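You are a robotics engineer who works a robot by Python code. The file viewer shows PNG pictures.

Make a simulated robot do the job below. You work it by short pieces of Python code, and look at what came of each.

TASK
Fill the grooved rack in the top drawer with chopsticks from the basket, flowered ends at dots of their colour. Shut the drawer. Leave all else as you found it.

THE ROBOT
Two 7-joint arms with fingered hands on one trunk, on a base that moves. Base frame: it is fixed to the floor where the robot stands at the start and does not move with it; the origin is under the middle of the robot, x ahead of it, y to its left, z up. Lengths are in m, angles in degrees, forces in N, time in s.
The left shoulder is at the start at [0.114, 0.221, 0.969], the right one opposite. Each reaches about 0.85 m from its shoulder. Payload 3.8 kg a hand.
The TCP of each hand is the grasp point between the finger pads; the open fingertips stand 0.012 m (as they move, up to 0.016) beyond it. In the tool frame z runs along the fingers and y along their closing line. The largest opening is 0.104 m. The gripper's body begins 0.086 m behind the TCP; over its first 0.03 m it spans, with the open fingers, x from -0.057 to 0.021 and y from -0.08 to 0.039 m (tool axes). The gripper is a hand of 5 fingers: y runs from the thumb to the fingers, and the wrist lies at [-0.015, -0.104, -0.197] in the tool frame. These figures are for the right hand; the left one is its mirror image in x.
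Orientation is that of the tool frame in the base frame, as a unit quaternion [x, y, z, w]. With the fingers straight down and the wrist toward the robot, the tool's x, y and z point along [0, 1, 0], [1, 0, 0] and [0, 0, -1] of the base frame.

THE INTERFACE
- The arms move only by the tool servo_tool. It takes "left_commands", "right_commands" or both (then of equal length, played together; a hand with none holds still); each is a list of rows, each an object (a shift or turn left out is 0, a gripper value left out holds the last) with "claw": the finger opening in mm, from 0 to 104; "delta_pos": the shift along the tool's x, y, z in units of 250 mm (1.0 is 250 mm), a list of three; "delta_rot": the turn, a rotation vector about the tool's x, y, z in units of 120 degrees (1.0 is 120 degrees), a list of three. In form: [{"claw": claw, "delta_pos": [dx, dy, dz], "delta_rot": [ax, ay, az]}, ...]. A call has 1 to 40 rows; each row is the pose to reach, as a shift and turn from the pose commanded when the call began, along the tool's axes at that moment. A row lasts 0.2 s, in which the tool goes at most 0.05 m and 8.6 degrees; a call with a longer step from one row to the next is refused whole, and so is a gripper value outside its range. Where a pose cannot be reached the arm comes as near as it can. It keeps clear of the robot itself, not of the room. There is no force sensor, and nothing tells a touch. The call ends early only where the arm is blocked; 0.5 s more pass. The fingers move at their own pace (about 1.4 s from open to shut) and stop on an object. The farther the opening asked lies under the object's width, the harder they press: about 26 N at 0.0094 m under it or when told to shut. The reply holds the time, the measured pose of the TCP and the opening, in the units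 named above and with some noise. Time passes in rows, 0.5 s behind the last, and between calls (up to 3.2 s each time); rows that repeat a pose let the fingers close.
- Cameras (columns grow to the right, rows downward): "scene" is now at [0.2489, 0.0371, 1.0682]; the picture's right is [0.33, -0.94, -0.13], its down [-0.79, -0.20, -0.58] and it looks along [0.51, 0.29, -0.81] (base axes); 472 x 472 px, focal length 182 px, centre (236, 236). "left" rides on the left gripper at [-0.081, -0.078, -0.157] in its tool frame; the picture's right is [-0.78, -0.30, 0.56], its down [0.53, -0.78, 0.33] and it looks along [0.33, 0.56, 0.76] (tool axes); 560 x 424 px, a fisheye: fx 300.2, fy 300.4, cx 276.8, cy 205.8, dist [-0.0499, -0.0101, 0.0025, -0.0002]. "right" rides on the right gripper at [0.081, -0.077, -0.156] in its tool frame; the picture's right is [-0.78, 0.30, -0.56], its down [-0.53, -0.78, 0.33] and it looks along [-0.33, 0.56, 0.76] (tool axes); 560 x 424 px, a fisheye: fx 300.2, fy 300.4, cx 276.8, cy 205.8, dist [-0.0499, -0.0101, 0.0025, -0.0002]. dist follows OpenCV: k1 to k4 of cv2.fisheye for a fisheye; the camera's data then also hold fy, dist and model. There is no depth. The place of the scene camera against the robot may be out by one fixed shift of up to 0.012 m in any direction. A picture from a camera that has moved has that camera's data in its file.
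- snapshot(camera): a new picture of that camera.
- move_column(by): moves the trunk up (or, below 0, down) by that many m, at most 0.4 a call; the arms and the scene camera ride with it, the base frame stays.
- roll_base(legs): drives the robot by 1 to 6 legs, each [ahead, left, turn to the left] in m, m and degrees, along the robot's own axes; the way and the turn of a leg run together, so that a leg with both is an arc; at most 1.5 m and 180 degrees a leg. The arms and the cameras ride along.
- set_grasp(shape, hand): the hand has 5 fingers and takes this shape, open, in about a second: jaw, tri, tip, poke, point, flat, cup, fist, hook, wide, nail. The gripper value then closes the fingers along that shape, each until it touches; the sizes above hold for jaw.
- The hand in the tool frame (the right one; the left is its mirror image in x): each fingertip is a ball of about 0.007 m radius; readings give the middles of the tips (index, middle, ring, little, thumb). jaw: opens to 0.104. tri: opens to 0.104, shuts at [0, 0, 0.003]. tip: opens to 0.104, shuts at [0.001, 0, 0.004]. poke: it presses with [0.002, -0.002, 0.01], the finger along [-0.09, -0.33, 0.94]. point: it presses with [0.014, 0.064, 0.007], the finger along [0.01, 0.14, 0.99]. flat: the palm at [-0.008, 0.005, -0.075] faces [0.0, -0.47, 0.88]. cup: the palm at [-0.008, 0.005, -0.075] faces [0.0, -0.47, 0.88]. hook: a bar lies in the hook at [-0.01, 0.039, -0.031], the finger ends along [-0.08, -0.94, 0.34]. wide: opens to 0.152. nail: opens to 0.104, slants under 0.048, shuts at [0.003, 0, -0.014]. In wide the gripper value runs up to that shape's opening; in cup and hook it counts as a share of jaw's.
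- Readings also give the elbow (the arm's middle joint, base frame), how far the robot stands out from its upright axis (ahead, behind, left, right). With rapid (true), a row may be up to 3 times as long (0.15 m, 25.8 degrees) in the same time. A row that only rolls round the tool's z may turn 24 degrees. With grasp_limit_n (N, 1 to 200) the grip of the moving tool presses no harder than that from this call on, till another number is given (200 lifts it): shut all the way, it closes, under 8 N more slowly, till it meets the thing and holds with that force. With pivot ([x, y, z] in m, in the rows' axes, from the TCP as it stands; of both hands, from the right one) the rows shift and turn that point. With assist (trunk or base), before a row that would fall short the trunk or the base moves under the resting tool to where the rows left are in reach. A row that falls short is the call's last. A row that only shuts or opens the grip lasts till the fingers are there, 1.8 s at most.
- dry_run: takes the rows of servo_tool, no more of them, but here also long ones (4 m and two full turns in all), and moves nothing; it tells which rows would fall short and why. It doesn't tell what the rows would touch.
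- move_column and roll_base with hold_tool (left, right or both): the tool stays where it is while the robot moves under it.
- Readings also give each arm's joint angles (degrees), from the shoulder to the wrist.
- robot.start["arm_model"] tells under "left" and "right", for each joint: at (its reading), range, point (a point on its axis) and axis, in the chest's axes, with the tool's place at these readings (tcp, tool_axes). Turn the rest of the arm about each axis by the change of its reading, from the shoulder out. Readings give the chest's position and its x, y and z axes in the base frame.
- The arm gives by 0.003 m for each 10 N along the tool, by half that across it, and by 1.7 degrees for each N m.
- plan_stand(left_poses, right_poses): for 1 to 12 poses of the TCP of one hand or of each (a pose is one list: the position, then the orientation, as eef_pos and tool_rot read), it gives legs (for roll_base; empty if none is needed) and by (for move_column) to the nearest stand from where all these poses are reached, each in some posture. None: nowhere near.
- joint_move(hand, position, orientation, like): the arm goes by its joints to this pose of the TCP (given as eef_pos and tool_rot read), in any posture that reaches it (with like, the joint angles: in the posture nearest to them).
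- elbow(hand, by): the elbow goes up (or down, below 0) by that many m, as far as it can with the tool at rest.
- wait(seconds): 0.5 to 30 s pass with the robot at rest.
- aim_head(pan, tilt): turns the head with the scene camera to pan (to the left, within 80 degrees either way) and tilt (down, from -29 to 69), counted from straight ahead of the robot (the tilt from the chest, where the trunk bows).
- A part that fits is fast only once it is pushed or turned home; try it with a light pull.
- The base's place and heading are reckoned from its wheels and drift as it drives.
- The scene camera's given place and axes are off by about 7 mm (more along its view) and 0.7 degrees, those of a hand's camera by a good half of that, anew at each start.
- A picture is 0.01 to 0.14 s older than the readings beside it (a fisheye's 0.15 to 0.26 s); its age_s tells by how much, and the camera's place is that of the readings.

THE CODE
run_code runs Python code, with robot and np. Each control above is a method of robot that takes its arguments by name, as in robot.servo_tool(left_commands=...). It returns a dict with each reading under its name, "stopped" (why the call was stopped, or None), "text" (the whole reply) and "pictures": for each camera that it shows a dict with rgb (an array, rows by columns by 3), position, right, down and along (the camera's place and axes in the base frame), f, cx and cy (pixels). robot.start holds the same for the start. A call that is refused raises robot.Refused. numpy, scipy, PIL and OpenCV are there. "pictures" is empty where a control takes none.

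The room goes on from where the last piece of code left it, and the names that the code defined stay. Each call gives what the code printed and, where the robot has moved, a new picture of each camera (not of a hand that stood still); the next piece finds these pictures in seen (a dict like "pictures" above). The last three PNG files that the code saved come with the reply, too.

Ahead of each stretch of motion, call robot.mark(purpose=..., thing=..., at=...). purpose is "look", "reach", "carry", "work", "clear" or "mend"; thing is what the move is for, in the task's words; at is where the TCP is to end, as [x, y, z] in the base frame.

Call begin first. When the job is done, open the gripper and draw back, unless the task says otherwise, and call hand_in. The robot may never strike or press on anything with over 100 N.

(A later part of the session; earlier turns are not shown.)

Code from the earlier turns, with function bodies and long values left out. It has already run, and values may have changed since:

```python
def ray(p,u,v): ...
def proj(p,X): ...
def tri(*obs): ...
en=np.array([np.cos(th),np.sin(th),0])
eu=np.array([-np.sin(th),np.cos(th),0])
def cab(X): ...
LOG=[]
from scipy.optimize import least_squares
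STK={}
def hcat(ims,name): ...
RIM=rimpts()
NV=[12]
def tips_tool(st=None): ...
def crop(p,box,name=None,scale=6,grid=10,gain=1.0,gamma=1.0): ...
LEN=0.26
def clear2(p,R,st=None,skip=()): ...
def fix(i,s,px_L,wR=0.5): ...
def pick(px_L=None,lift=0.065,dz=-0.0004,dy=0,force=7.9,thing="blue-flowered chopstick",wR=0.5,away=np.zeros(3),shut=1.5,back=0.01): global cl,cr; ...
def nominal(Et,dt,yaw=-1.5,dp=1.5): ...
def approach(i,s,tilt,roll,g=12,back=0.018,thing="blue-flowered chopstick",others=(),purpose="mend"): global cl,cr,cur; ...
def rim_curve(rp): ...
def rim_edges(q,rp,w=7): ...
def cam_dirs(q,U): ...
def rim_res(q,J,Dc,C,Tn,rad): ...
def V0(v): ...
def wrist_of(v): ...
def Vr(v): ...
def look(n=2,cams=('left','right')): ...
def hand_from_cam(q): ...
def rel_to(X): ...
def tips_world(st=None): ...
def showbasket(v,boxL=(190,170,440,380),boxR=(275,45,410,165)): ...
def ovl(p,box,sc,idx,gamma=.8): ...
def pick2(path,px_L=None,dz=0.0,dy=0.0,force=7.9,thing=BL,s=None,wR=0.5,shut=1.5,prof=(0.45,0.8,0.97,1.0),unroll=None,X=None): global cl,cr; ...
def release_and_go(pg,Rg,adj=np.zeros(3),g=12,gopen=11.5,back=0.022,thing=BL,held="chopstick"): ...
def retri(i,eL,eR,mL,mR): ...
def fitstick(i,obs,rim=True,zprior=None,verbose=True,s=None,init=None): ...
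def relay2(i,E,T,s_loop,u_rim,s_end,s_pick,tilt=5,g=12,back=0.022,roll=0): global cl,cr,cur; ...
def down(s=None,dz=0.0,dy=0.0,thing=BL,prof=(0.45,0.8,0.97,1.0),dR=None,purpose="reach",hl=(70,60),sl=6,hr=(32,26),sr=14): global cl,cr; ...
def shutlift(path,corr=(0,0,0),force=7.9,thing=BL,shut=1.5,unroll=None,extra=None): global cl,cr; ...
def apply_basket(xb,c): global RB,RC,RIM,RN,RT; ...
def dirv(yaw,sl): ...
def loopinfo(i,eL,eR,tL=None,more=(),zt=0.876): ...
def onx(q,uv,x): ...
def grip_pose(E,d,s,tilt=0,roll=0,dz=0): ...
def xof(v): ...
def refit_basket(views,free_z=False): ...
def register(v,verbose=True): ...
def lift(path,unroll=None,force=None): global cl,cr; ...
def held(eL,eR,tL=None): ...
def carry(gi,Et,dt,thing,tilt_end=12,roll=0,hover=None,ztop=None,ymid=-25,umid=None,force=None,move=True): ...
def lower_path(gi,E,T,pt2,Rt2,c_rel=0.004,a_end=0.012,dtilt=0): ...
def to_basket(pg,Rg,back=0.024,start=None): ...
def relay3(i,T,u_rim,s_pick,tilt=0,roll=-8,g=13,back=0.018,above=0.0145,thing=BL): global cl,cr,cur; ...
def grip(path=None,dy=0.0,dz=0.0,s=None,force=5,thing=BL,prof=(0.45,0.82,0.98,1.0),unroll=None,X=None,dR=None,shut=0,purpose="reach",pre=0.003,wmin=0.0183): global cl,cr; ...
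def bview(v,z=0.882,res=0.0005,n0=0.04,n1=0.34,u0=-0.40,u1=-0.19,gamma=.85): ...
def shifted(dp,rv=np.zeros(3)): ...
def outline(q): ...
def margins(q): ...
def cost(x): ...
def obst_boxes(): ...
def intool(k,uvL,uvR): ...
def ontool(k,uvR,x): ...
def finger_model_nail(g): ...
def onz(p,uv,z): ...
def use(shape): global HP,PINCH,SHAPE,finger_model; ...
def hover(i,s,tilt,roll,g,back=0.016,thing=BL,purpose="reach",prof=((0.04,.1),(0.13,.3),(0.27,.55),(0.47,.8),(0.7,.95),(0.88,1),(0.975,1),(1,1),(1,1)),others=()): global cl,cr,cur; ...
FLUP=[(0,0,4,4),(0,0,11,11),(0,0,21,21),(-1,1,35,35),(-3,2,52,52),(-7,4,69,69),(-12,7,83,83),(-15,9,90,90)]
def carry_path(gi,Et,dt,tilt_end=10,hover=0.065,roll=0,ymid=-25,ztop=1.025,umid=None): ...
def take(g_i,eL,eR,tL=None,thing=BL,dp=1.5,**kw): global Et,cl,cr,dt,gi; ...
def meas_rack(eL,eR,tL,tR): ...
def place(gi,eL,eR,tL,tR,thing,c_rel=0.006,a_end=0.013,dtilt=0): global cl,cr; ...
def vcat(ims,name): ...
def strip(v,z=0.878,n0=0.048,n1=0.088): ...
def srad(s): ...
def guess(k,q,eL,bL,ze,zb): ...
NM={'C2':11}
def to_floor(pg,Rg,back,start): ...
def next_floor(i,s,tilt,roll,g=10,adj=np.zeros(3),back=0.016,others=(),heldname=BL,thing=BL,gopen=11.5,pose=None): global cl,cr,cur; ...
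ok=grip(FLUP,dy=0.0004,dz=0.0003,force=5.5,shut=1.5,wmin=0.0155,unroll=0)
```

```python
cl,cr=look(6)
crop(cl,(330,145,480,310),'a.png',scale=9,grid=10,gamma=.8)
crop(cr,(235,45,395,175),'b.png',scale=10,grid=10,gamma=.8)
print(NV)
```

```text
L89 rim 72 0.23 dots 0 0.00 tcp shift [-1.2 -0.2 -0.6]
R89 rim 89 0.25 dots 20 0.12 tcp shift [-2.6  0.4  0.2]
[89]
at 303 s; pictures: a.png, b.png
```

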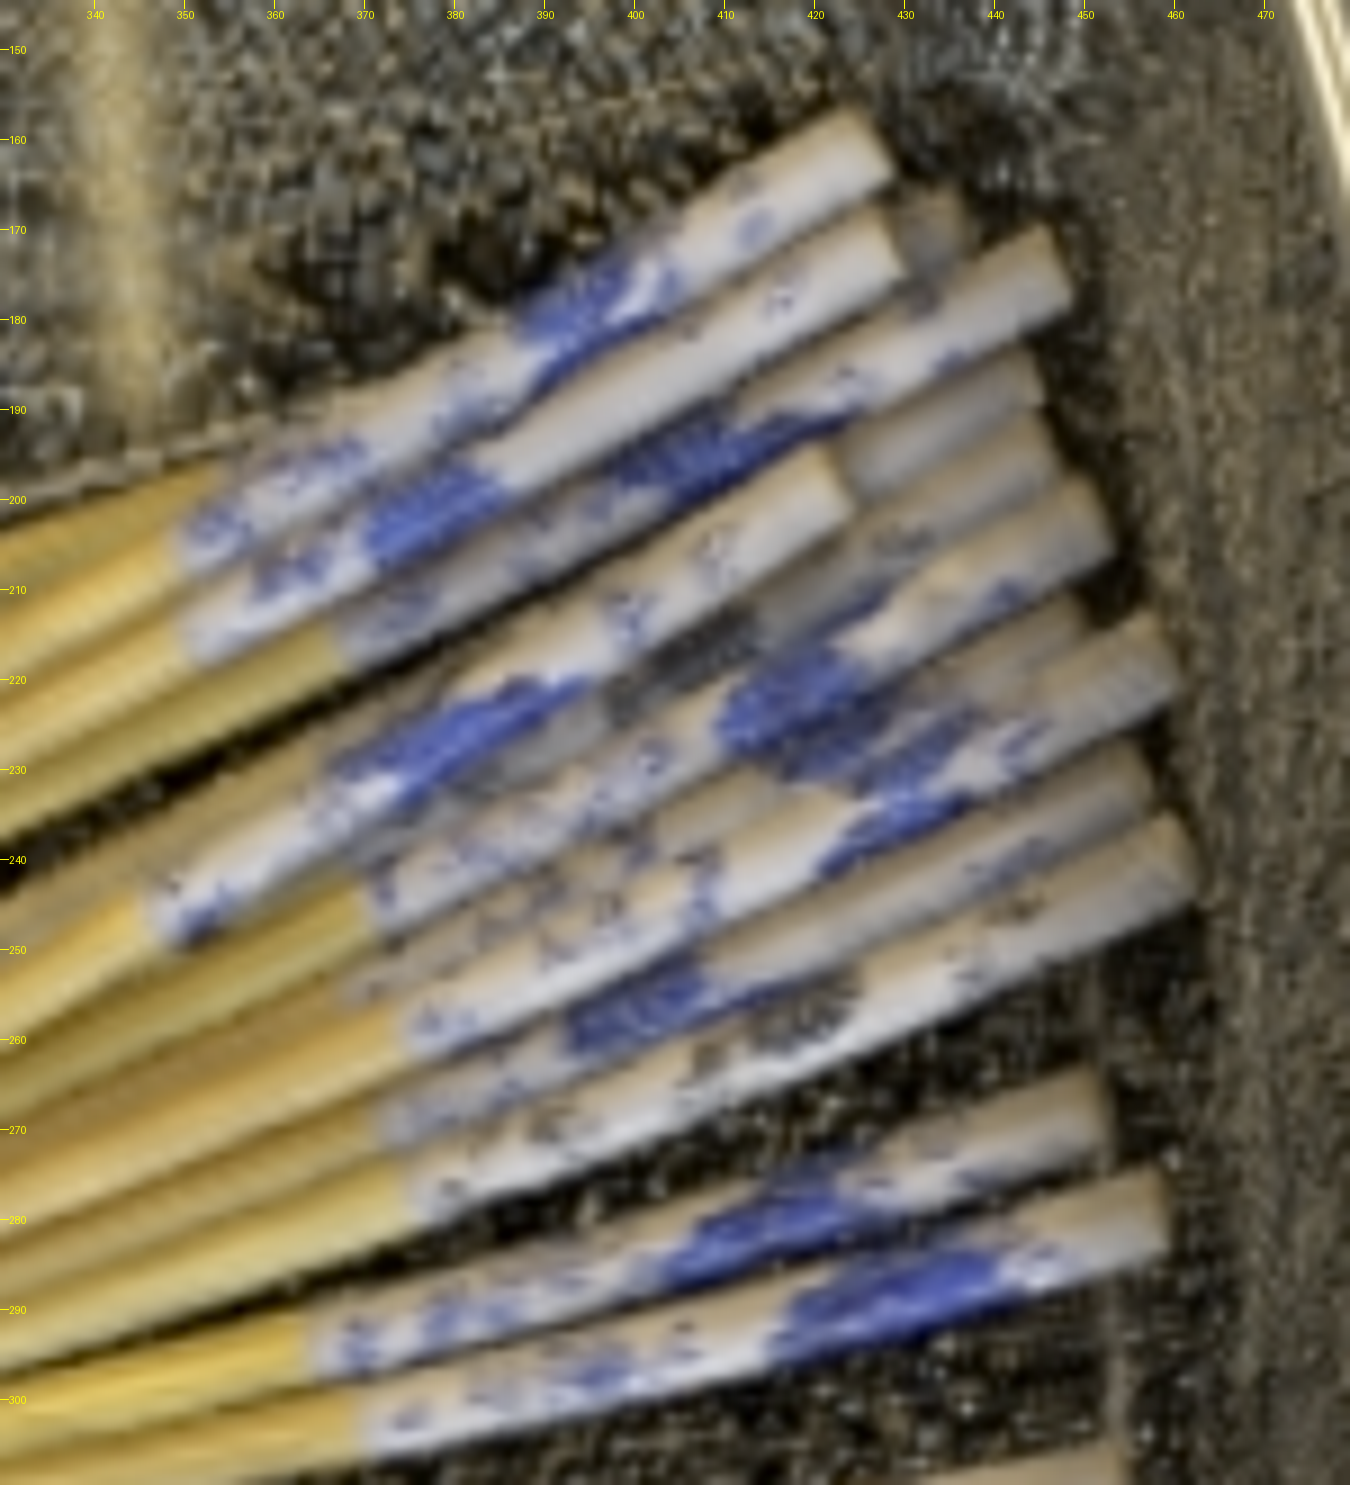

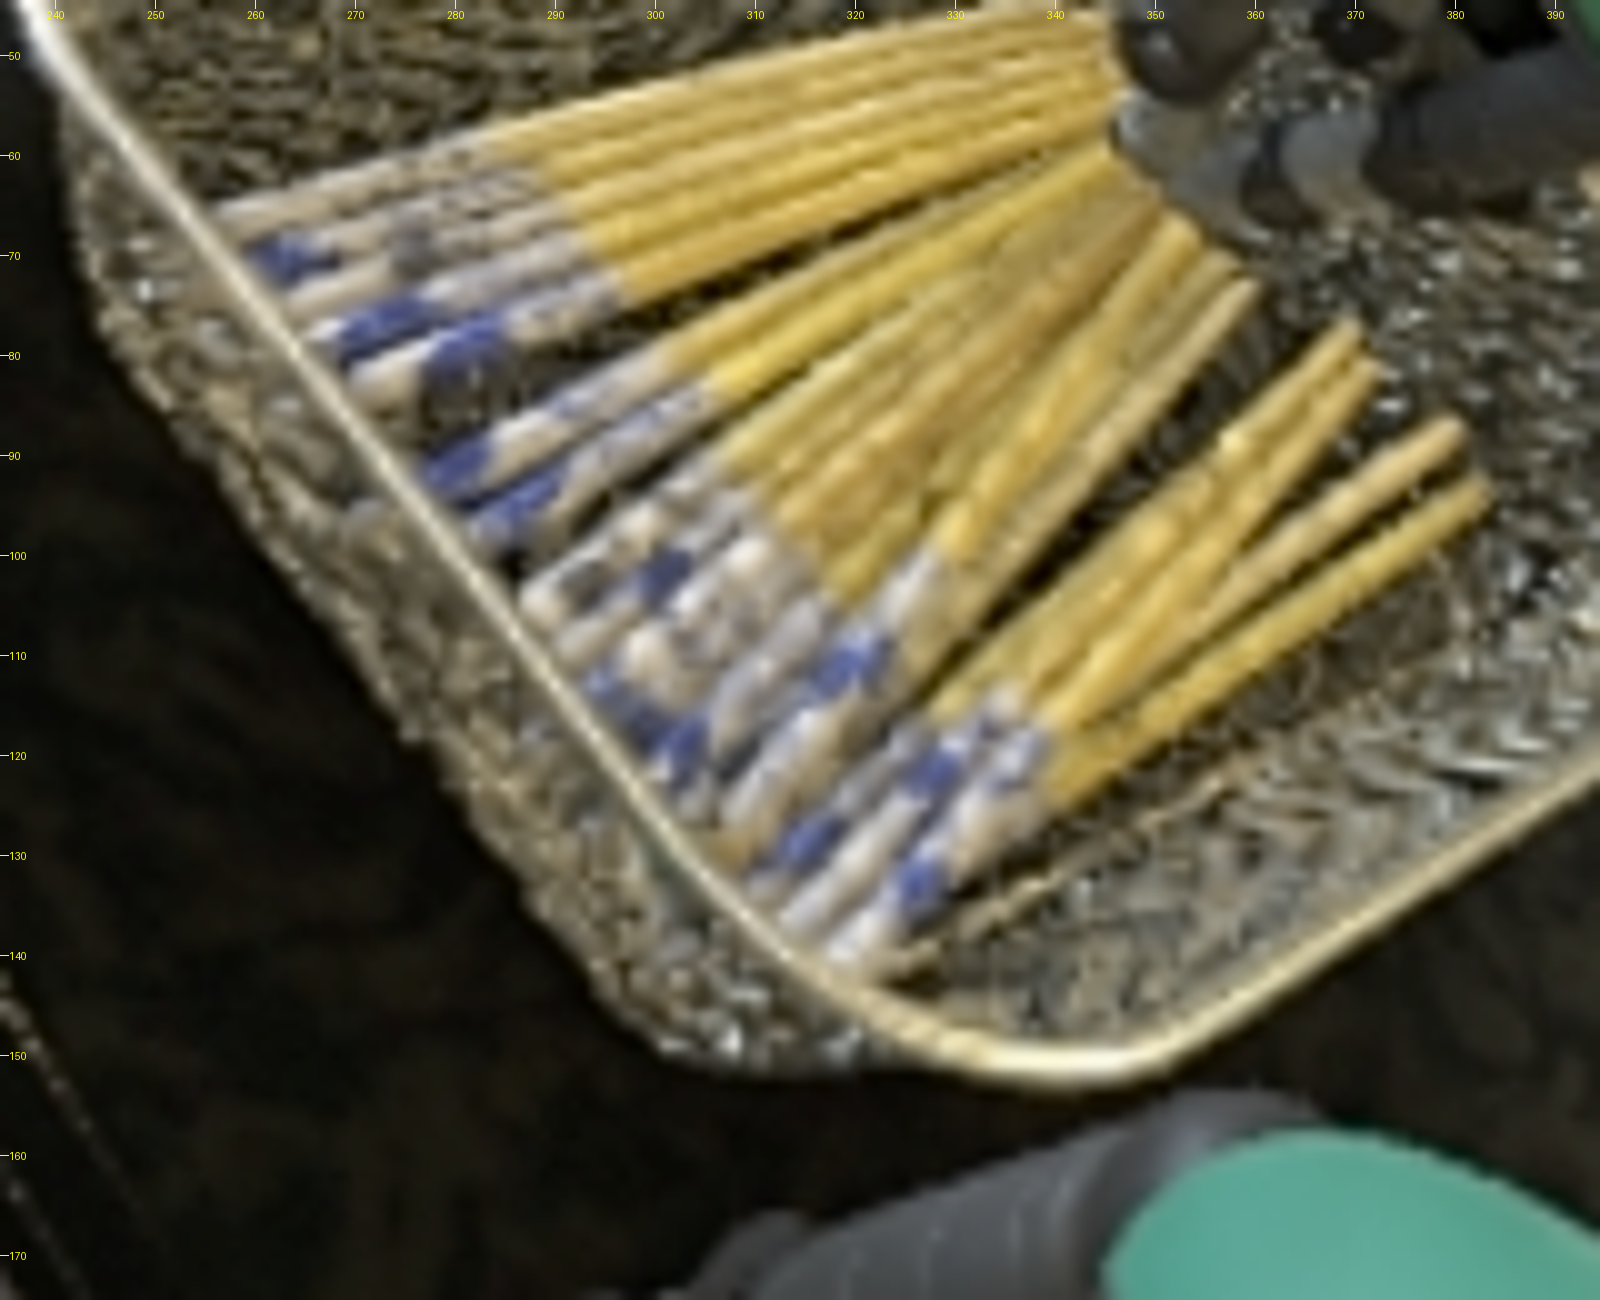

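```python
crop(cl,(225,185,385,365),'a.png',scale=8.5,grid=10,gamma=.9)
for nm,(e,b) in {'P2':((452,267.5),(364,294)),'P1':((458.5,279),(369.5,302.5))}.items():
    print(nm,np.linalg.norm(onz(cl,e,0.876)-onz(cl,b,0.8755)),cab(onz(cl,e,0.876)))
for nm,(l,r) in {'C2':((346.5,246.5),(328.7,99.5)),'C5':((373.5,259.5),(311.5,98)),'D1':((375,276.5),(306.5,91)),'P2':((364,294),(305,84.3)),'P1':((369.5,302.5),(301,80.7)),'C3':((350,215),(335,114.5)),'C4':((349,205.5),(339,117.5)),'B7':((366.5,216.5),(326.7,115.5)),'B3':((370.5,245),(317,104))}.items():
    X,e=tri((cl,*l),(cr,*r)); print(nm,np.round(cab(X),4),e)
```

```text
P2 0.08554611344132629 [ 0.0662 -0.2919  0.876 ]
P1 0.0849928721535201 [ 0.0608 -0.282   0.876 ]
C2 [ 0.1605 -0.32    0.8885] [0.0008, 0.0008]
C5 [ 0.1361 -0.3057  0.8821] [0.0002, 0.0002]
D1 [ 0.135  -0.291   0.8832] [0.0003, 0.0003]
P2 [ 0.1493 -0.2754  0.8771] [0.0, 0.0]
P1 [ 0.1421 -0.2682  0.881 ] [0.0005, 0.0005]
C3 [ 0.1559 -0.348   0.8851] [0.0005, 0.0005]
C4 [ 0.1543 -0.3562  0.8893] [0.0, 0.0]
B7 [ 0.1395 -0.344   0.8837] [0.0007, 0.0007]
B3 [ 0.1386 -0.3187  0.8817] [0.0002, 0.0002]
at 303 s; pictures: a.png
```

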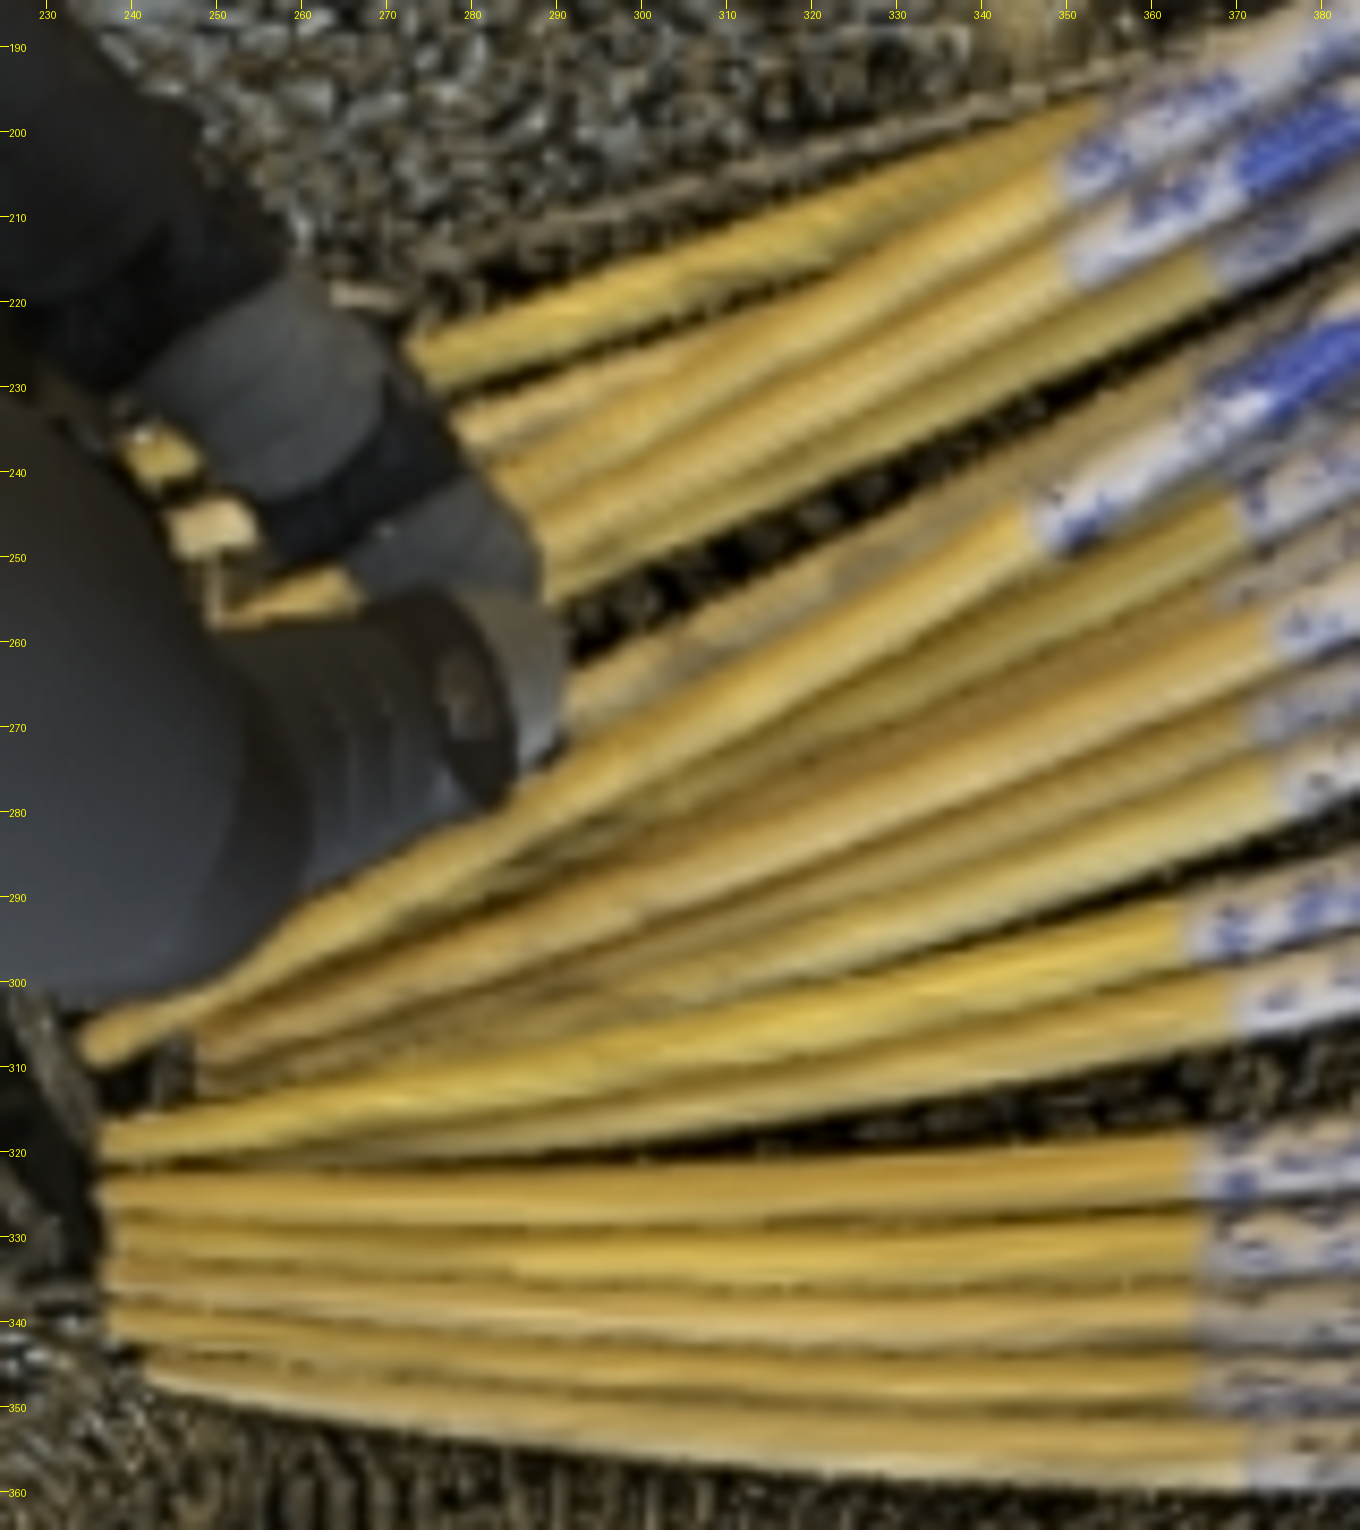

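```python
SB=0.0855
def fit2(i,obs,zprior=(),z0=0.88,verbose=True):
    """obs: (pic,u,v,s|None); s known: the visible surface point at s; None: somewhere on the axis"""
    kn=[o for o in obs if o[3] is not None]; a,b=kn[0],kn[1]
    A,B=onz(a[0],a[1:3],z0),onz(b[0],b[1:3],z0); d0=(B-A)*np.sign(b[3]-a[3]); d0/=np.linalg.norm(d0); E0=A-d0*a[3]
    def un(x):
        d=d0+np.cross(x[3:6],d0); return E0+x[:3],d/np.linalg.norm(d)
    def f(x):
        E,d=un(x); r=[x[:3]/0.02,x[3:]/0.1]
        for p,u,v,s_ in obs:
            o,w=ray(p,u,v)
            if s_ is None: n=np.cross(w,d); n/=np.linalg.norm(n); r.append([(E-o)@n/0.0005])
            else:
                A=E+d*s_; t=o-A; ax=t@d; t=t-d*ax; t/=np.linalg.norm(t); sg=1
                if (s_==0 and ax<0) or (s_==LEN and ax>0): sg=-1
                r.append(np.cross(A+sg*t*srad(s_)*0.85-o,w)/0.0006)
        for s_,z_,sg in zprior: r.append([((E+d*s_)[2]-z_)/sg])
        return np.concatenate(r)
    so=least_squares(f,np.zeros(6),x_scale=0.001); STK[i]=un(so.x); E,d=STK[i]
    if verbose: print(i,'E',np.round(cab(E),4),'band',np.round(cab(E+d*SB),4),'tip',np.round(cab(E+d*LEN),4),'yaw %.1f'%np.degrees(np.arctan2(d@eu,d@en)),'chi %.1f'%np.abs(f(so.x)[6:]).max())
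FT=[(LEN,0.8735,0.001)]
L,R_=cl,cr
fit2(11,[(L,422.3,198,0),(L,346.5,246.5,SB),(R_,328.7,99.5,SB),(L,234.5,307.5,LEN),(L,300,272.3,None),(R_,352,68,None),(R_,340,84.5,None)],z0=.886)
fit2(22,[(L,459,217,0),(L,373.5,259.5,SB),(R_,311.5,98,SB),(L,247.5,306.5,LEN),(R_,335,76.5,None)],[(LEN,0.876,0.002)])
fit2(23,[(L,461,240,0),(L,375,276.5,SB),(R_,306.5,91,SB),(L,310,299.5,None)],FT)
fit2(24,[(L,456,231,0),(L,371.5,269.5,SB),(R_,309.3,94.5,SB),(L,247.5,311,LEN)],FT)
fit2(25,[(L,451.5,201.5,0),(L,370.5,245,SB),(R_,317,104,SB),(L,300,277.5,None)],FT)
fit2(36,[(L,448.5,214,0),(L,366.5,254,SB),(R_,314.3,101,SB)],FT)
fit2(26,[(L,446,194,0),(R_,356,70.5,LEN),(L,405,218,None)],FT+[(0,0.878,0.001)])
fit2(27,[(L,444,187,0),(R_,359.3,72.7,LEN),(L,300,264.5,None),(L,340,243,None)],FT+[(0,0.878,0.001)])
fit2(28,[(L,447,173.5,0),(L,366.5,216.5,SB),(R_,326.7,115.5,SB),(L,292,252.5,None)],FT)
fit2(20,[(L,427.5,170.5,0),(L,350,215,SB),(R_,335,114.5,SB),(R_,369.7,77,LEN),(L,290,247,None)],z0=.885)
fit2(21,[(L,426,160,0),(L,349,205.5,SB),(R_,339,117.5,SB),(R_,371.7,80.5,LEN),(L,290,240.5,None)],z0=.885)
fit2(29,[(L,458.5,279,0),(L,369.5,302.5,SB),(R_,301,80.7,SB),(L,290,317.3,None)],FT)
fit2(30,[(L,452,267.5,0),(L,364,294,SB),(R_,305,84.3,SB),(L,236.5,318.7,LEN)],[(LEN,0.875,0.002)])
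fit2(37,[(L,435,168,0),(R_,380.5,87,LEN),(L,281,235,None)],FT+[(0,0.876,0.001)])
fit2(38,[(L,354,199,SB),(R_,382.7,92.5,LEN),(L,275,227.5,None),(L,320,211,None)],FT+[(0,0.877,0.001)])
NM.update(Bx=36,U1=37,U2=38)
ovl(cl,(225,145,480,375),6,list(STK)).save('a.png'); ovl(cr,(235,35,395,165),9,list(STK)).save('b.png')
```

```text
11 E [ 0.085  -0.3518  0.8821] band [ 0.1644 -0.3201  0.8823] tip [ 0.3264 -0.2554  0.8828] yaw 21.8 chi 2.9
22 E [ 0.055  -0.33    0.8789] band [ 0.137  -0.3058  0.8789] tip [ 0.3044 -0.2565  0.8789] yaw 16.4 chi 3.2
23 E [ 0.0555 -0.3126  0.8789] band [ 0.138  -0.2902  0.8771] tip [ 0.3064 -0.2446  0.8734] yaw 15.2 chi 2.1
24 E [ 0.0598 -0.32    0.8746] band [ 0.1423 -0.2974  0.8743] tip [ 0.3105 -0.2512  0.8739] yaw 15.3 chi 2.1
25 E [ 0.0599 -0.3444  0.8775] band [ 0.1416 -0.3191  0.8762] tip [ 0.3082 -0.2676  0.8735] yaw 17.2 chi 2.3
36 E [ 0.0659 -0.3366  0.8696] band [ 0.1473 -0.3105  0.8709] tip [ 0.3135 -0.2573  0.8735] yaw 17.8 chi 3.0
26 E [ 0.065  -0.3514  0.8781] band [ 0.1463 -0.3253  0.8762] tip [ 0.3125 -0.272   0.8725] yaw 17.8 chi 1.0
27 E [ 0.0662 -0.358   0.878 ] band [ 0.1478 -0.3324  0.8766] tip [ 0.3142 -0.28    0.8739] yaw 17.5 chi 1.8
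28 E [ 0.0591 -0.3666  0.8819] band [ 0.1418 -0.345   0.8792] tip [ 0.3105 -0.3008  0.8735] yaw 14.7 chi 2.7
20 E [ 0.0767 -0.3736  0.8803] band [ 0.1586 -0.349   0.8806] tip [ 0.3257 -0.2987  0.8811] yaw 16.7 chi 2.3
21 E [ 0.0753 -0.3812  0.8859] band [ 0.1572 -0.3568  0.884 ] tip [ 0.3244 -0.307   0.88  ] yaw 16.6 chi 2.1
29 E [ 0.0603 -0.2822  0.8767] band [ 0.1444 -0.2669  0.8756] tip [ 0.3161 -0.2355  0.8734] yaw 10.3 chi 2.0
30 E [ 0.0677 -0.2915  0.8675] band [ 0.1514 -0.2748  0.8722] tip [ 0.3223 -0.2405  0.8817] yaw 11.3 chi 3.4
37 E [ 0.0735 -0.3754  0.8756] band [ 0.1576 -0.3598  0.8774] tip [ 0.3291 -0.3278  0.8811] yaw 10.6 chi 7.6
38 E [ 0.071  -0.3775  0.8759] band [ 0.1557 -0.3655  0.877 ] tip [ 0.3284 -0.3411  0.8792] yaw 8.1 chi 5.7
at 303 s; pictures: a.png, b.png
```

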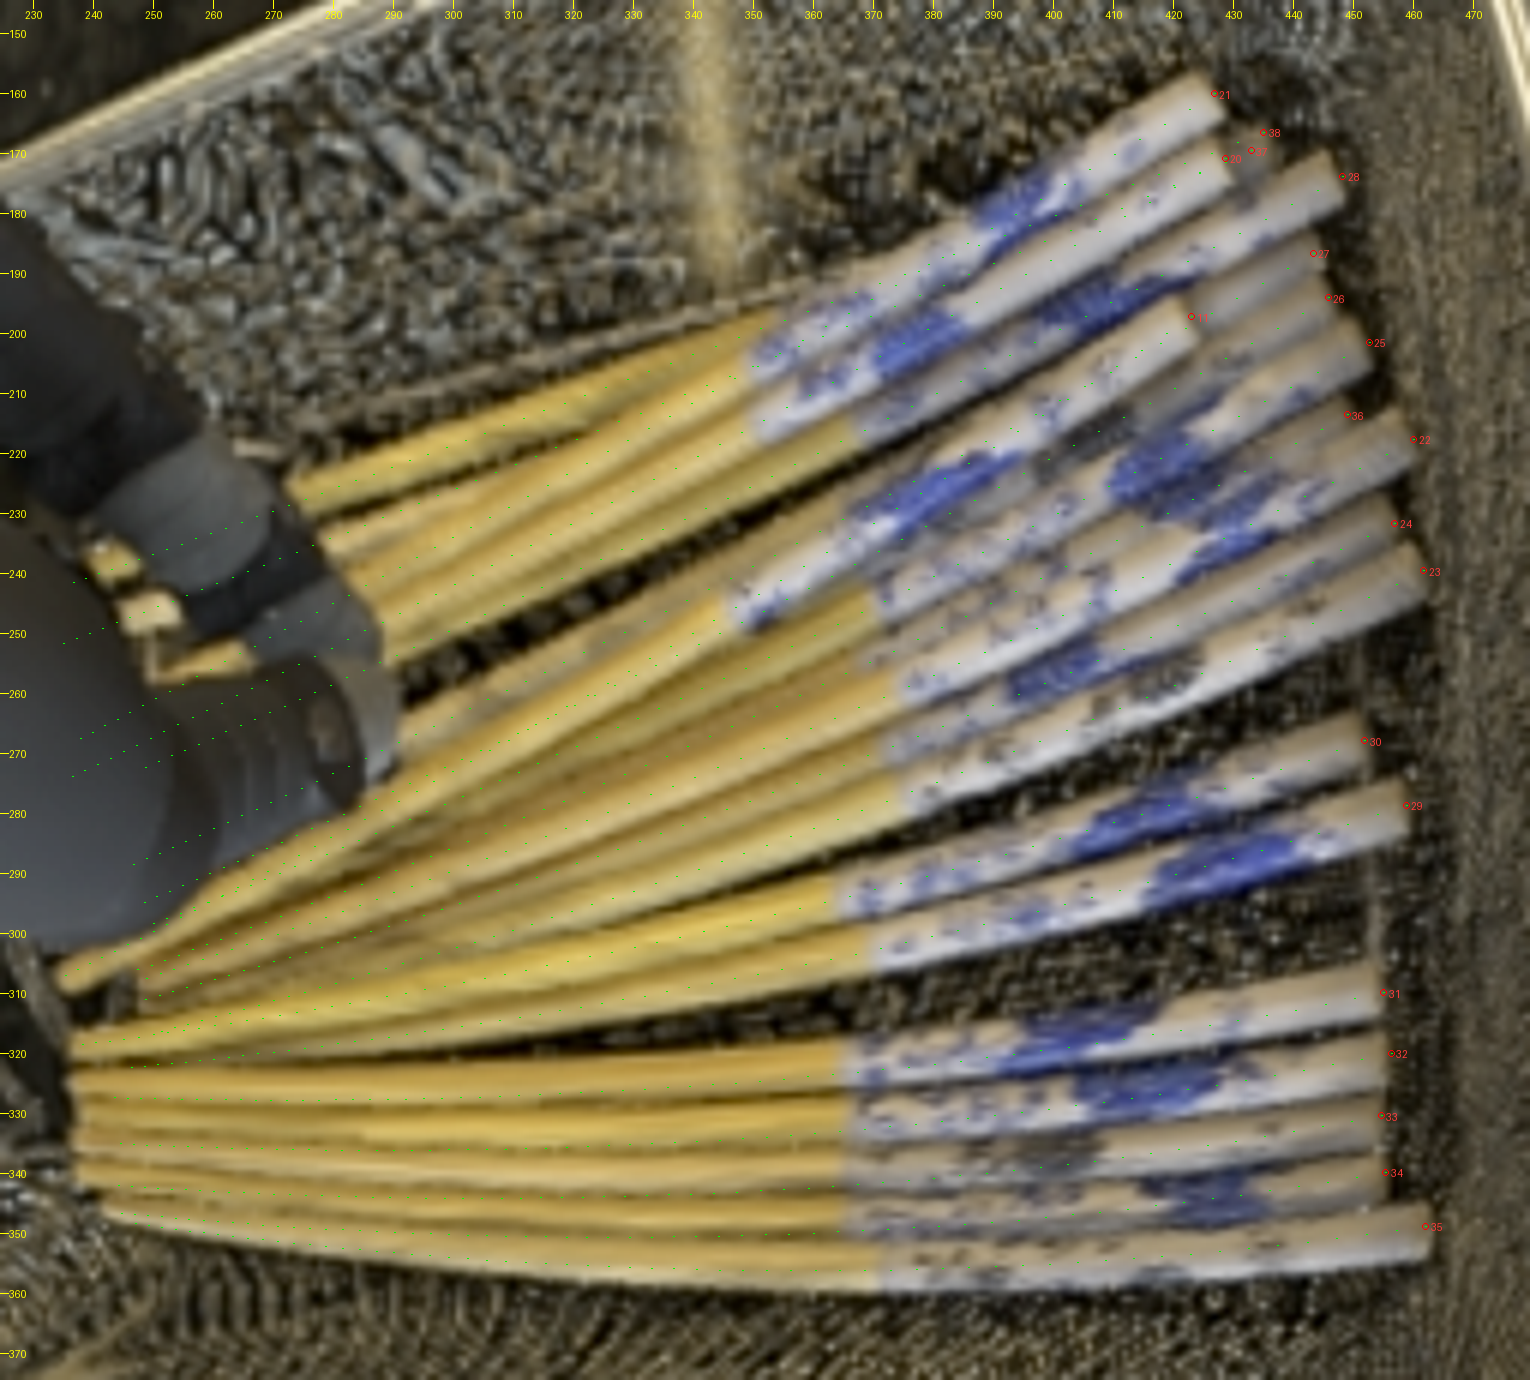

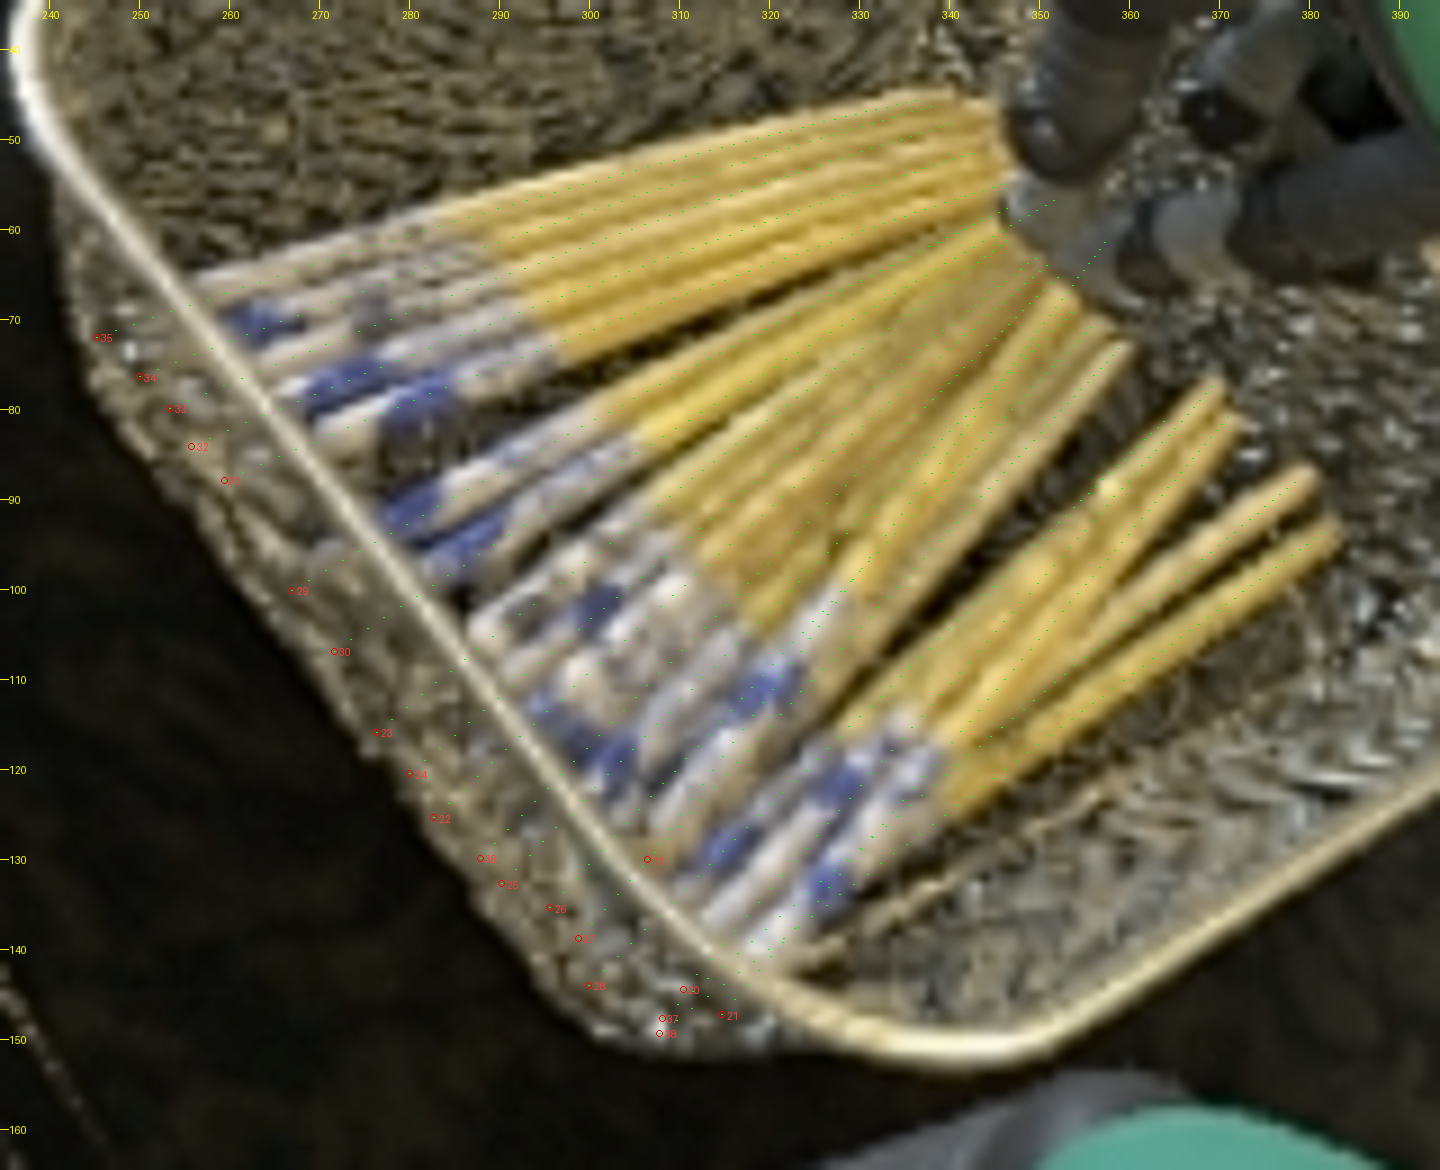

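```python
for nm,(e,b,t,rb) in {'A5':((454,309),(365,322),(236.5,325.3),(296.3,73)),'A4':((455,319.5),(365.5,331),(237,330.5),(293.3,68.7)),'A3':((454,329.5),(365.5,339),(237.3,335),(290.7,65.2)),'P2':((452,267.5),(364,294),(236.5,318.7),(305,84.3))}.items():
    X,er=tri((cl,*b),(cr,*rb))
    print(nm,'band %.4f'%np.linalg.norm(onz(cl,e,0.879)-onz(cl,b,0.878)),'len %.4f'%np.linalg.norm(onz(cl,e,0.879)-onz(cl,t,0.8752)),np.round(cab(X),4),er,cab(onz(cl,t,0.8752)),proj(cr,onz(cl,t,0.8752)))
print(cab(cl['position']),cab(cr['position']))
```

```text
A5 band 0.0840 len 0.2716 [ 0.1478 -0.2497  0.8785] [0.0004, 0.0004] [ 0.3343 -0.2295  0.8752] [349.9116  54.3878]
A4 band 0.0844 len 0.2717 [ 0.1455 -0.2416  0.8815] [0.0001, 0.0001] [ 0.3335 -0.2224  0.8752] [347.69    52.0697]
A3 band 0.0837 len 0.2705 [ 0.1445 -0.2342  0.8828] [0.0, 0.0] [ 0.333  -0.2162  0.8752] [345.8255  50.0454]
P2 band 0.0848 len 0.2737 [ 0.1493 -0.2754  0.8771] [0.0, 0.0] [ 0.3341 -0.2387  0.8752] [352.4259  57.4484]
[ 0.0222 -0.2914  1.121 ] [-0.2133 -0.4371  1.2017]
at 303 s; pictures: none, as the robot has not moved
```

```python
for uv in [(249.5,252),(250,257),(245,308),(231,308),(235,318),(454,300),(451,252),(300,209),(350,194),(266,219)]:
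    print(uv,np.round(cab(onz(cl,uv,0.872)),4))
crop(cl,(175,200,300,390),'a.png',scale=8,grid=10,gamma=.7)
crop(cr,(310,10,440,140),'b.png',scale=10,grid=10,gamma=.7)
c=np.array([cab(x) for x in RIM]); print(c.min(0),c.max(0))
```

```text
(249.5, 252) [ 0.3109 -0.3269  0.872 ]
(250, 257) [ 0.3099 -0.3204  0.872 ]
(245, 308) [ 0.3202 -0.2542  0.872 ]
(231, 308) [ 0.3499 -0.2518  0.872 ]
(235, 318) [ 0.3414 -0.2386  0.872 ]
(454, 300) [ 0.0657 -0.265   0.872 ]
(451, 252) [ 0.067  -0.3046  0.872 ]
(300, 209) [ 0.2266 -0.3684  0.872 ]
(350, 194) [ 0.1621 -0.3723  0.872 ]
(266, 219) [ 0.2805 -0.3653  0.872 ]
[ 0.0281 -0.4144  0.9385] [ 0.3522 -0.1737  0.9385]
at 303 s; pictures: a.png, b.png
```

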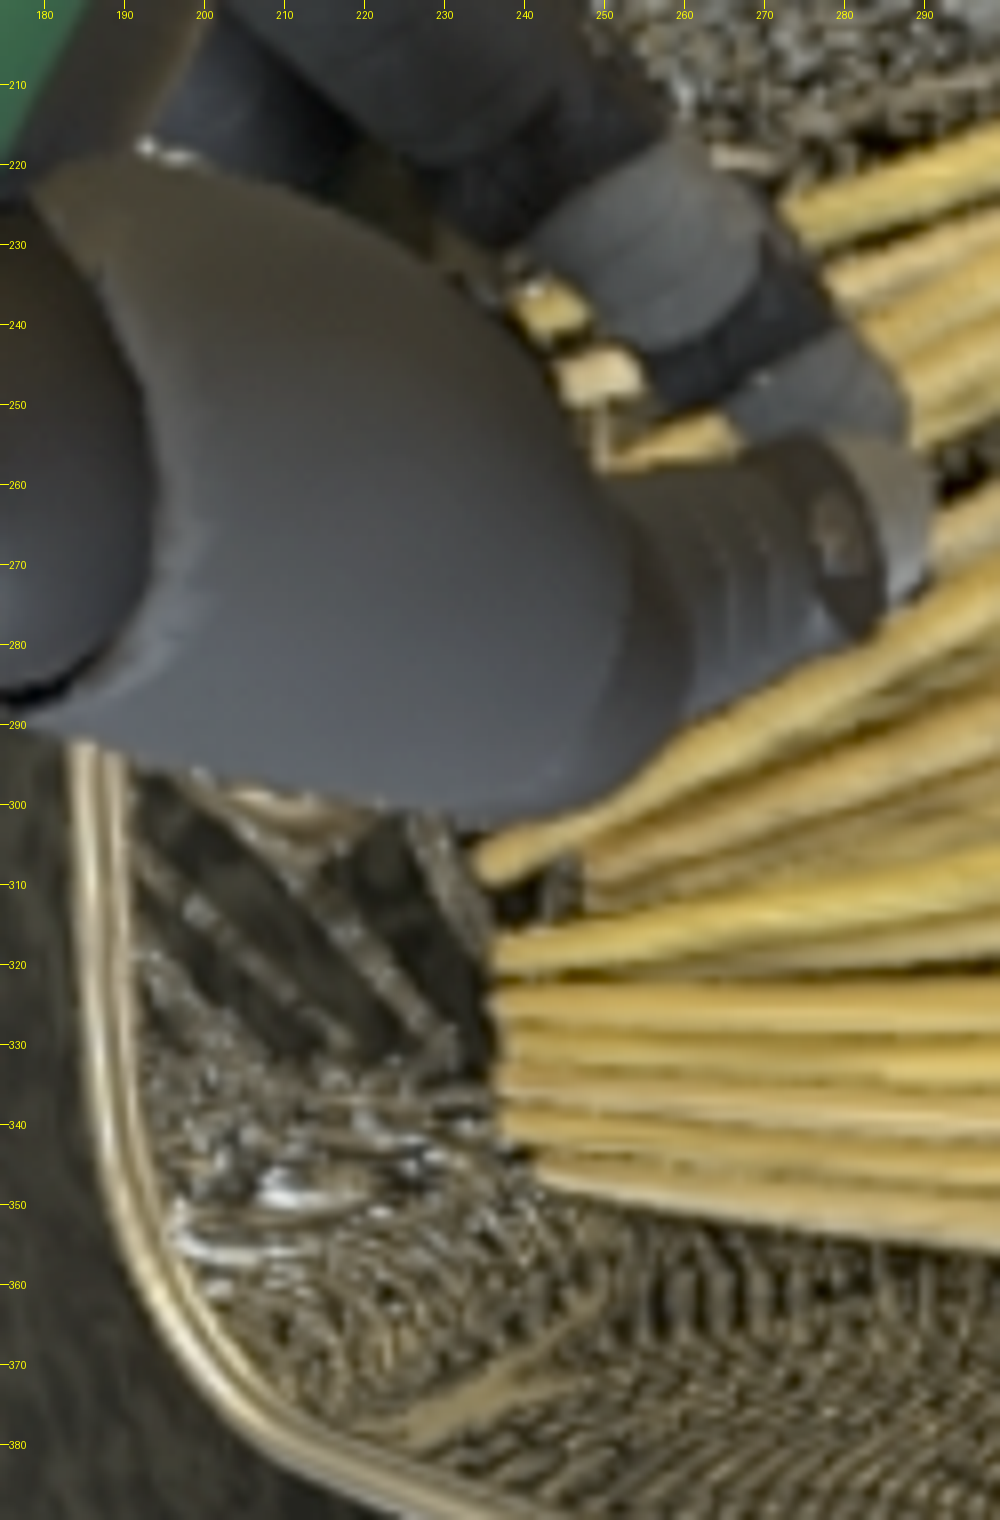

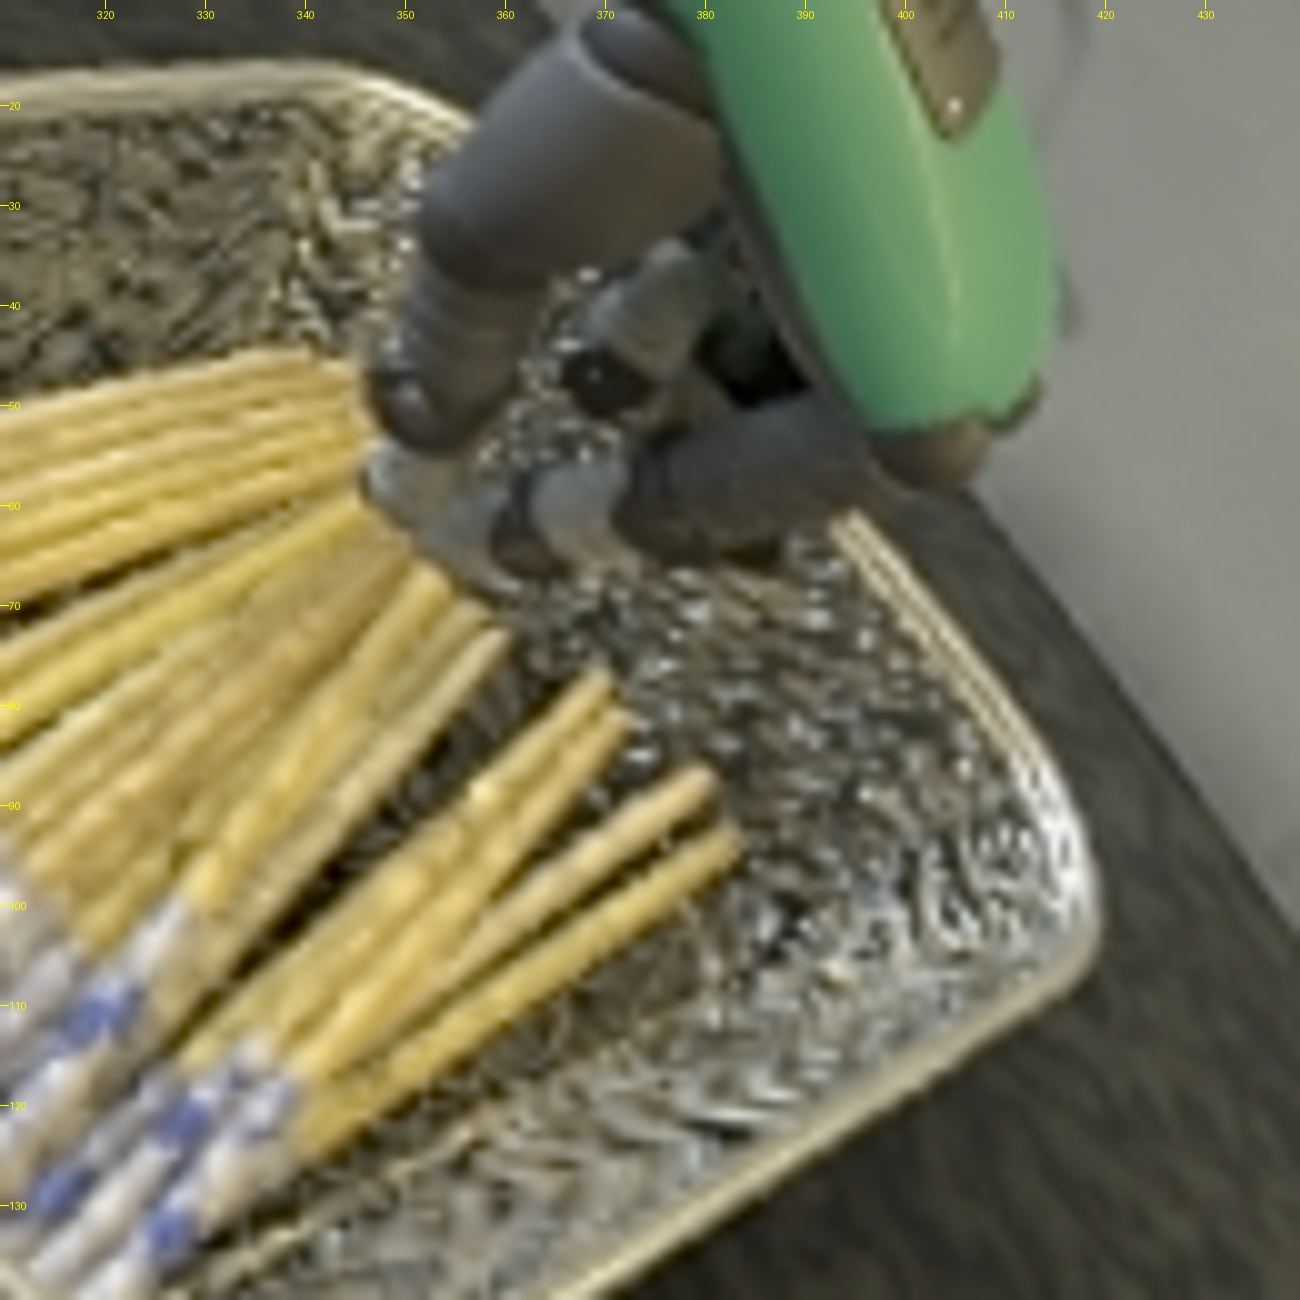

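```python
SB=0.0838
E0_=[(0,0.8752,0.0007)]
fit2(31,[(L,454,309,0),(L,365,322,SB),(R_,296.3,73,SB),(L,236.5,325.3,LEN),(L,300,325,None)],E0_)
fit2(32,[(L,455,319.5,0),(L,365.5,331,SB),(R_,293.3,68.7,SB),(L,237,330.5,LEN)],E0_)
fit2(33,[(L,454,329.5,0),(L,365.5,339,SB),(R_,290.7,65.2,SB),(L,237.3,335,LEN)],E0_)
fit2(34,[(L,455,339,0),(L,365.5,346.5,SB),(R_,288.3,61.7,SB),(L,238,340,LEN)],E0_)
fit2(35,[(L,462,349,0),(L,371,355,SB),(R_,283.5,59,SB),(L,242,345.5,LEN)],[(0,0.881,0.002)])
fit2(30,[(L,452,267.5,0),(L,364,294,SB),(R_,305,84.3,SB),(L,236.5,318.7,LEN)],E0_)
fit2(29,[(L,458.5,279,0),(L,369.5,302.5,SB),(R_,301,80.7,SB),(L,290,317.3,None)],[(LEN,0.8755,0.0015),(0,0.8775,0.0015)])
fit2(23,[(L,461,240,0),(L,375,276.5,SB),(R_,306.5,91,SB),(L,310,299.5,None)],FT)
fit2(24,[(L,456,231,0),(L,371.5,269.5,SB),(R_,309.3,94.5,SB),(L,247.5,311,LEN)],FT)
fit2(22,[(L,459,217,0),(L,373.5,259.5,SB),(R_,311.5,98,SB),(L,247.5,306.5,LEN),(R_,335,76.5,None)],[(LEN,0.876,0.002)])
fit2(36,[(L,448.5,214,0),(L,366.5,254,SB),(R_,314.3,101,SB)],FT+E0_)
fit2(11,[(L,422.3,198,0),(L,346.5,246.5,SB),(R_,328.7,99.5,SB),(L,234.5,307.5,LEN),(L,300,272.3,None),(R_,352,68,None),(R_,340,84.5,None)],z0=.886)
def section(n,idx=None):
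    o=[]
    for i,(E,d) in STK.items():
        if idx and i not in idx: continue
        s=(n-cab(E)[0])/(d@en); c=cab(E+d*s); o.append((c[1],i,c[2],s))
    o.sort(reverse=True); print('n',n,'  '.join('%d:%.1f/%.1f'%(i,u*1000,(z-0.871)*1000) for u,i,z,s in o))
for n in(0.10,0.14,0.165,0.19): section(n)
pg,Rg=grip_pose(*STK[29],0.105,13,-3); print([cab(pg+Rg.apply(t)) for t in([-0.0008,0.0085,0.0041],[0,-0.0085,0.0028])]); print(tips_tool())
```

```text
31 E [ 0.0645 -0.2578  0.8746] band [ 0.1479 -0.2494  0.8769] tip [ 0.3231 -0.2318  0.8818] yaw 5.7 chi 1.8
32 E [ 0.0635 -0.2485  0.8752] band [ 0.1469 -0.2407  0.8774] tip [ 0.3223 -0.2243  0.8822] yaw 5.3 chi 1.6
33 E [ 0.0637 -0.2398  0.8753] band [ 0.1472 -0.2327  0.8773] tip [ 0.3227 -0.2179  0.8816] yaw 4.8 chi 2.1
34 E [ 0.0629 -0.2317  0.8759] band [ 0.1464 -0.2251  0.8777] tip [ 0.322  -0.2112  0.8817] yaw 4.5 chi 2.8
35 E [ 0.0549 -0.2245  0.8814] band [ 0.1385 -0.2183  0.8813] tip [ 0.3142 -0.2051  0.8813] yaw 4.3 chi 1.2
30 E [ 0.066  -0.292   0.8743] band [ 0.1481 -0.2755  0.8772] tip [ 0.3208 -0.241   0.8833] yaw 11.3 chi 2.1
29 E [ 0.0607 -0.2823  0.8776] band [ 0.1431 -0.2672  0.8769] tip [ 0.3164 -0.2355  0.8754] yaw 10.4 chi 1.1
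23 E [ 0.0557 -0.3124  0.8809] band [ 0.1366 -0.2905  0.8785] tip [ 0.3066 -0.2446  0.8735] yaw 15.1 chi 1.2
24 E [ 0.06   -0.3197  0.8768] band [ 0.1408 -0.2976  0.8758] tip [ 0.3108 -0.2512  0.8738] yaw 15.3 chi 1.4
22 E [ 0.0552 -0.3296  0.8811] band [ 0.1356 -0.306   0.8803] tip [ 0.3047 -0.2565  0.8787] yaw 16.3 chi 3.1
36 E [ 0.0651 -0.3357  0.8746] band [ 0.1451 -0.3109  0.8741] tip [ 0.3134 -0.2587  0.8729] yaw 17.2 chi 2.9
11 E [ 0.085  -0.3512  0.8842] band [ 0.1629 -0.3203  0.8837] tip [ 0.3267 -0.2554  0.8826] yaw 21.6 chi 2.1
n 0.1 35:-221.1/10.3  34:-228.8/5.7  33:-236.7/5.2  32:-245.0/5.2  31:-254.2/4.6  29:-275.1/6.3  30:-285.2/4.5  23:-300.4/8.6  24:-308.8/5.3  22:-316.5/9.7  36:-324.8/3.4  25:-332.0/5.9  26:-340.2/6.3  11:-345.2/13.1  27:-347.4/6.4  28:-355.9/9.6  20:-366.6/9.4  37:-370.5/5.1  38:-373.4/5.3  21:-373.9/14.3
n 0.14 35:-218.1/10.3  34:-225.6/6.6  33:-233.3/6.1  32:-241.3/6.3  31:-250.2/5.7  29:-267.8/5.9  30:-277.2/5.9  23:-289.6/7.4  24:-297.8/4.9  22:-304.8/9.3  36:-312.4/3.1  25:-319.6/5.2  26:-327.3/5.4  11:-329.4/12.8  27:-334.8/5.8  28:-345.4/8.2  20:-354.6/9.5  21:-361.9/13.4  37:-363.0/6.0  38:-367.7/5.8
n 0.165 35:-216.3/10.3  34:-223.6/7.1  33:-231.2/6.8  32:-239.0/6.9  31:-247.7/6.4  29:-263.2/5.7  30:-272.2/6.8  23:-282.8/6.7  24:-291.0/4.6  22:-297.4/9.0  36:-304.7/3.0  25:-311.9/4.8  26:-319.3/4.8  11:-319.5/12.7  27:-326.9/5.4  28:-338.9/7.4  20:-347.1/9.6  21:-354.5/12.8  37:-358.4/6.6  38:-364.2/6.1
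n 0.19 35:-214.4/10.3  34:-221.7/7.7  33:-229.1/7.4  32:-236.7/7.6  31:-245.2/7.1  29:-258.6/5.5  30:-267.2/7.7  23:-276.1/5.9  24:-284.2/4.3  22:-290.1/8.8  36:-296.9/2.8  25:-304.1/4.4  11:-309.6/12.5  26:-311.3/4.2  27:-319.1/4.9  28:-332.3/6.6  20:-339.6/9.7  21:-347.0/12.2  37:-353.7/7.1  38:-360.7/6.4
[array([ 0.1653, -0.2726,  0.8763]), array([ 0.1628, -0.2559,  0.8786])]
[[-0.0017  0.0029  0.004 ]
 [-0.0003 -0.0046  0.0031]]
at 303 s; pictures: none, as the robot has not moved
```

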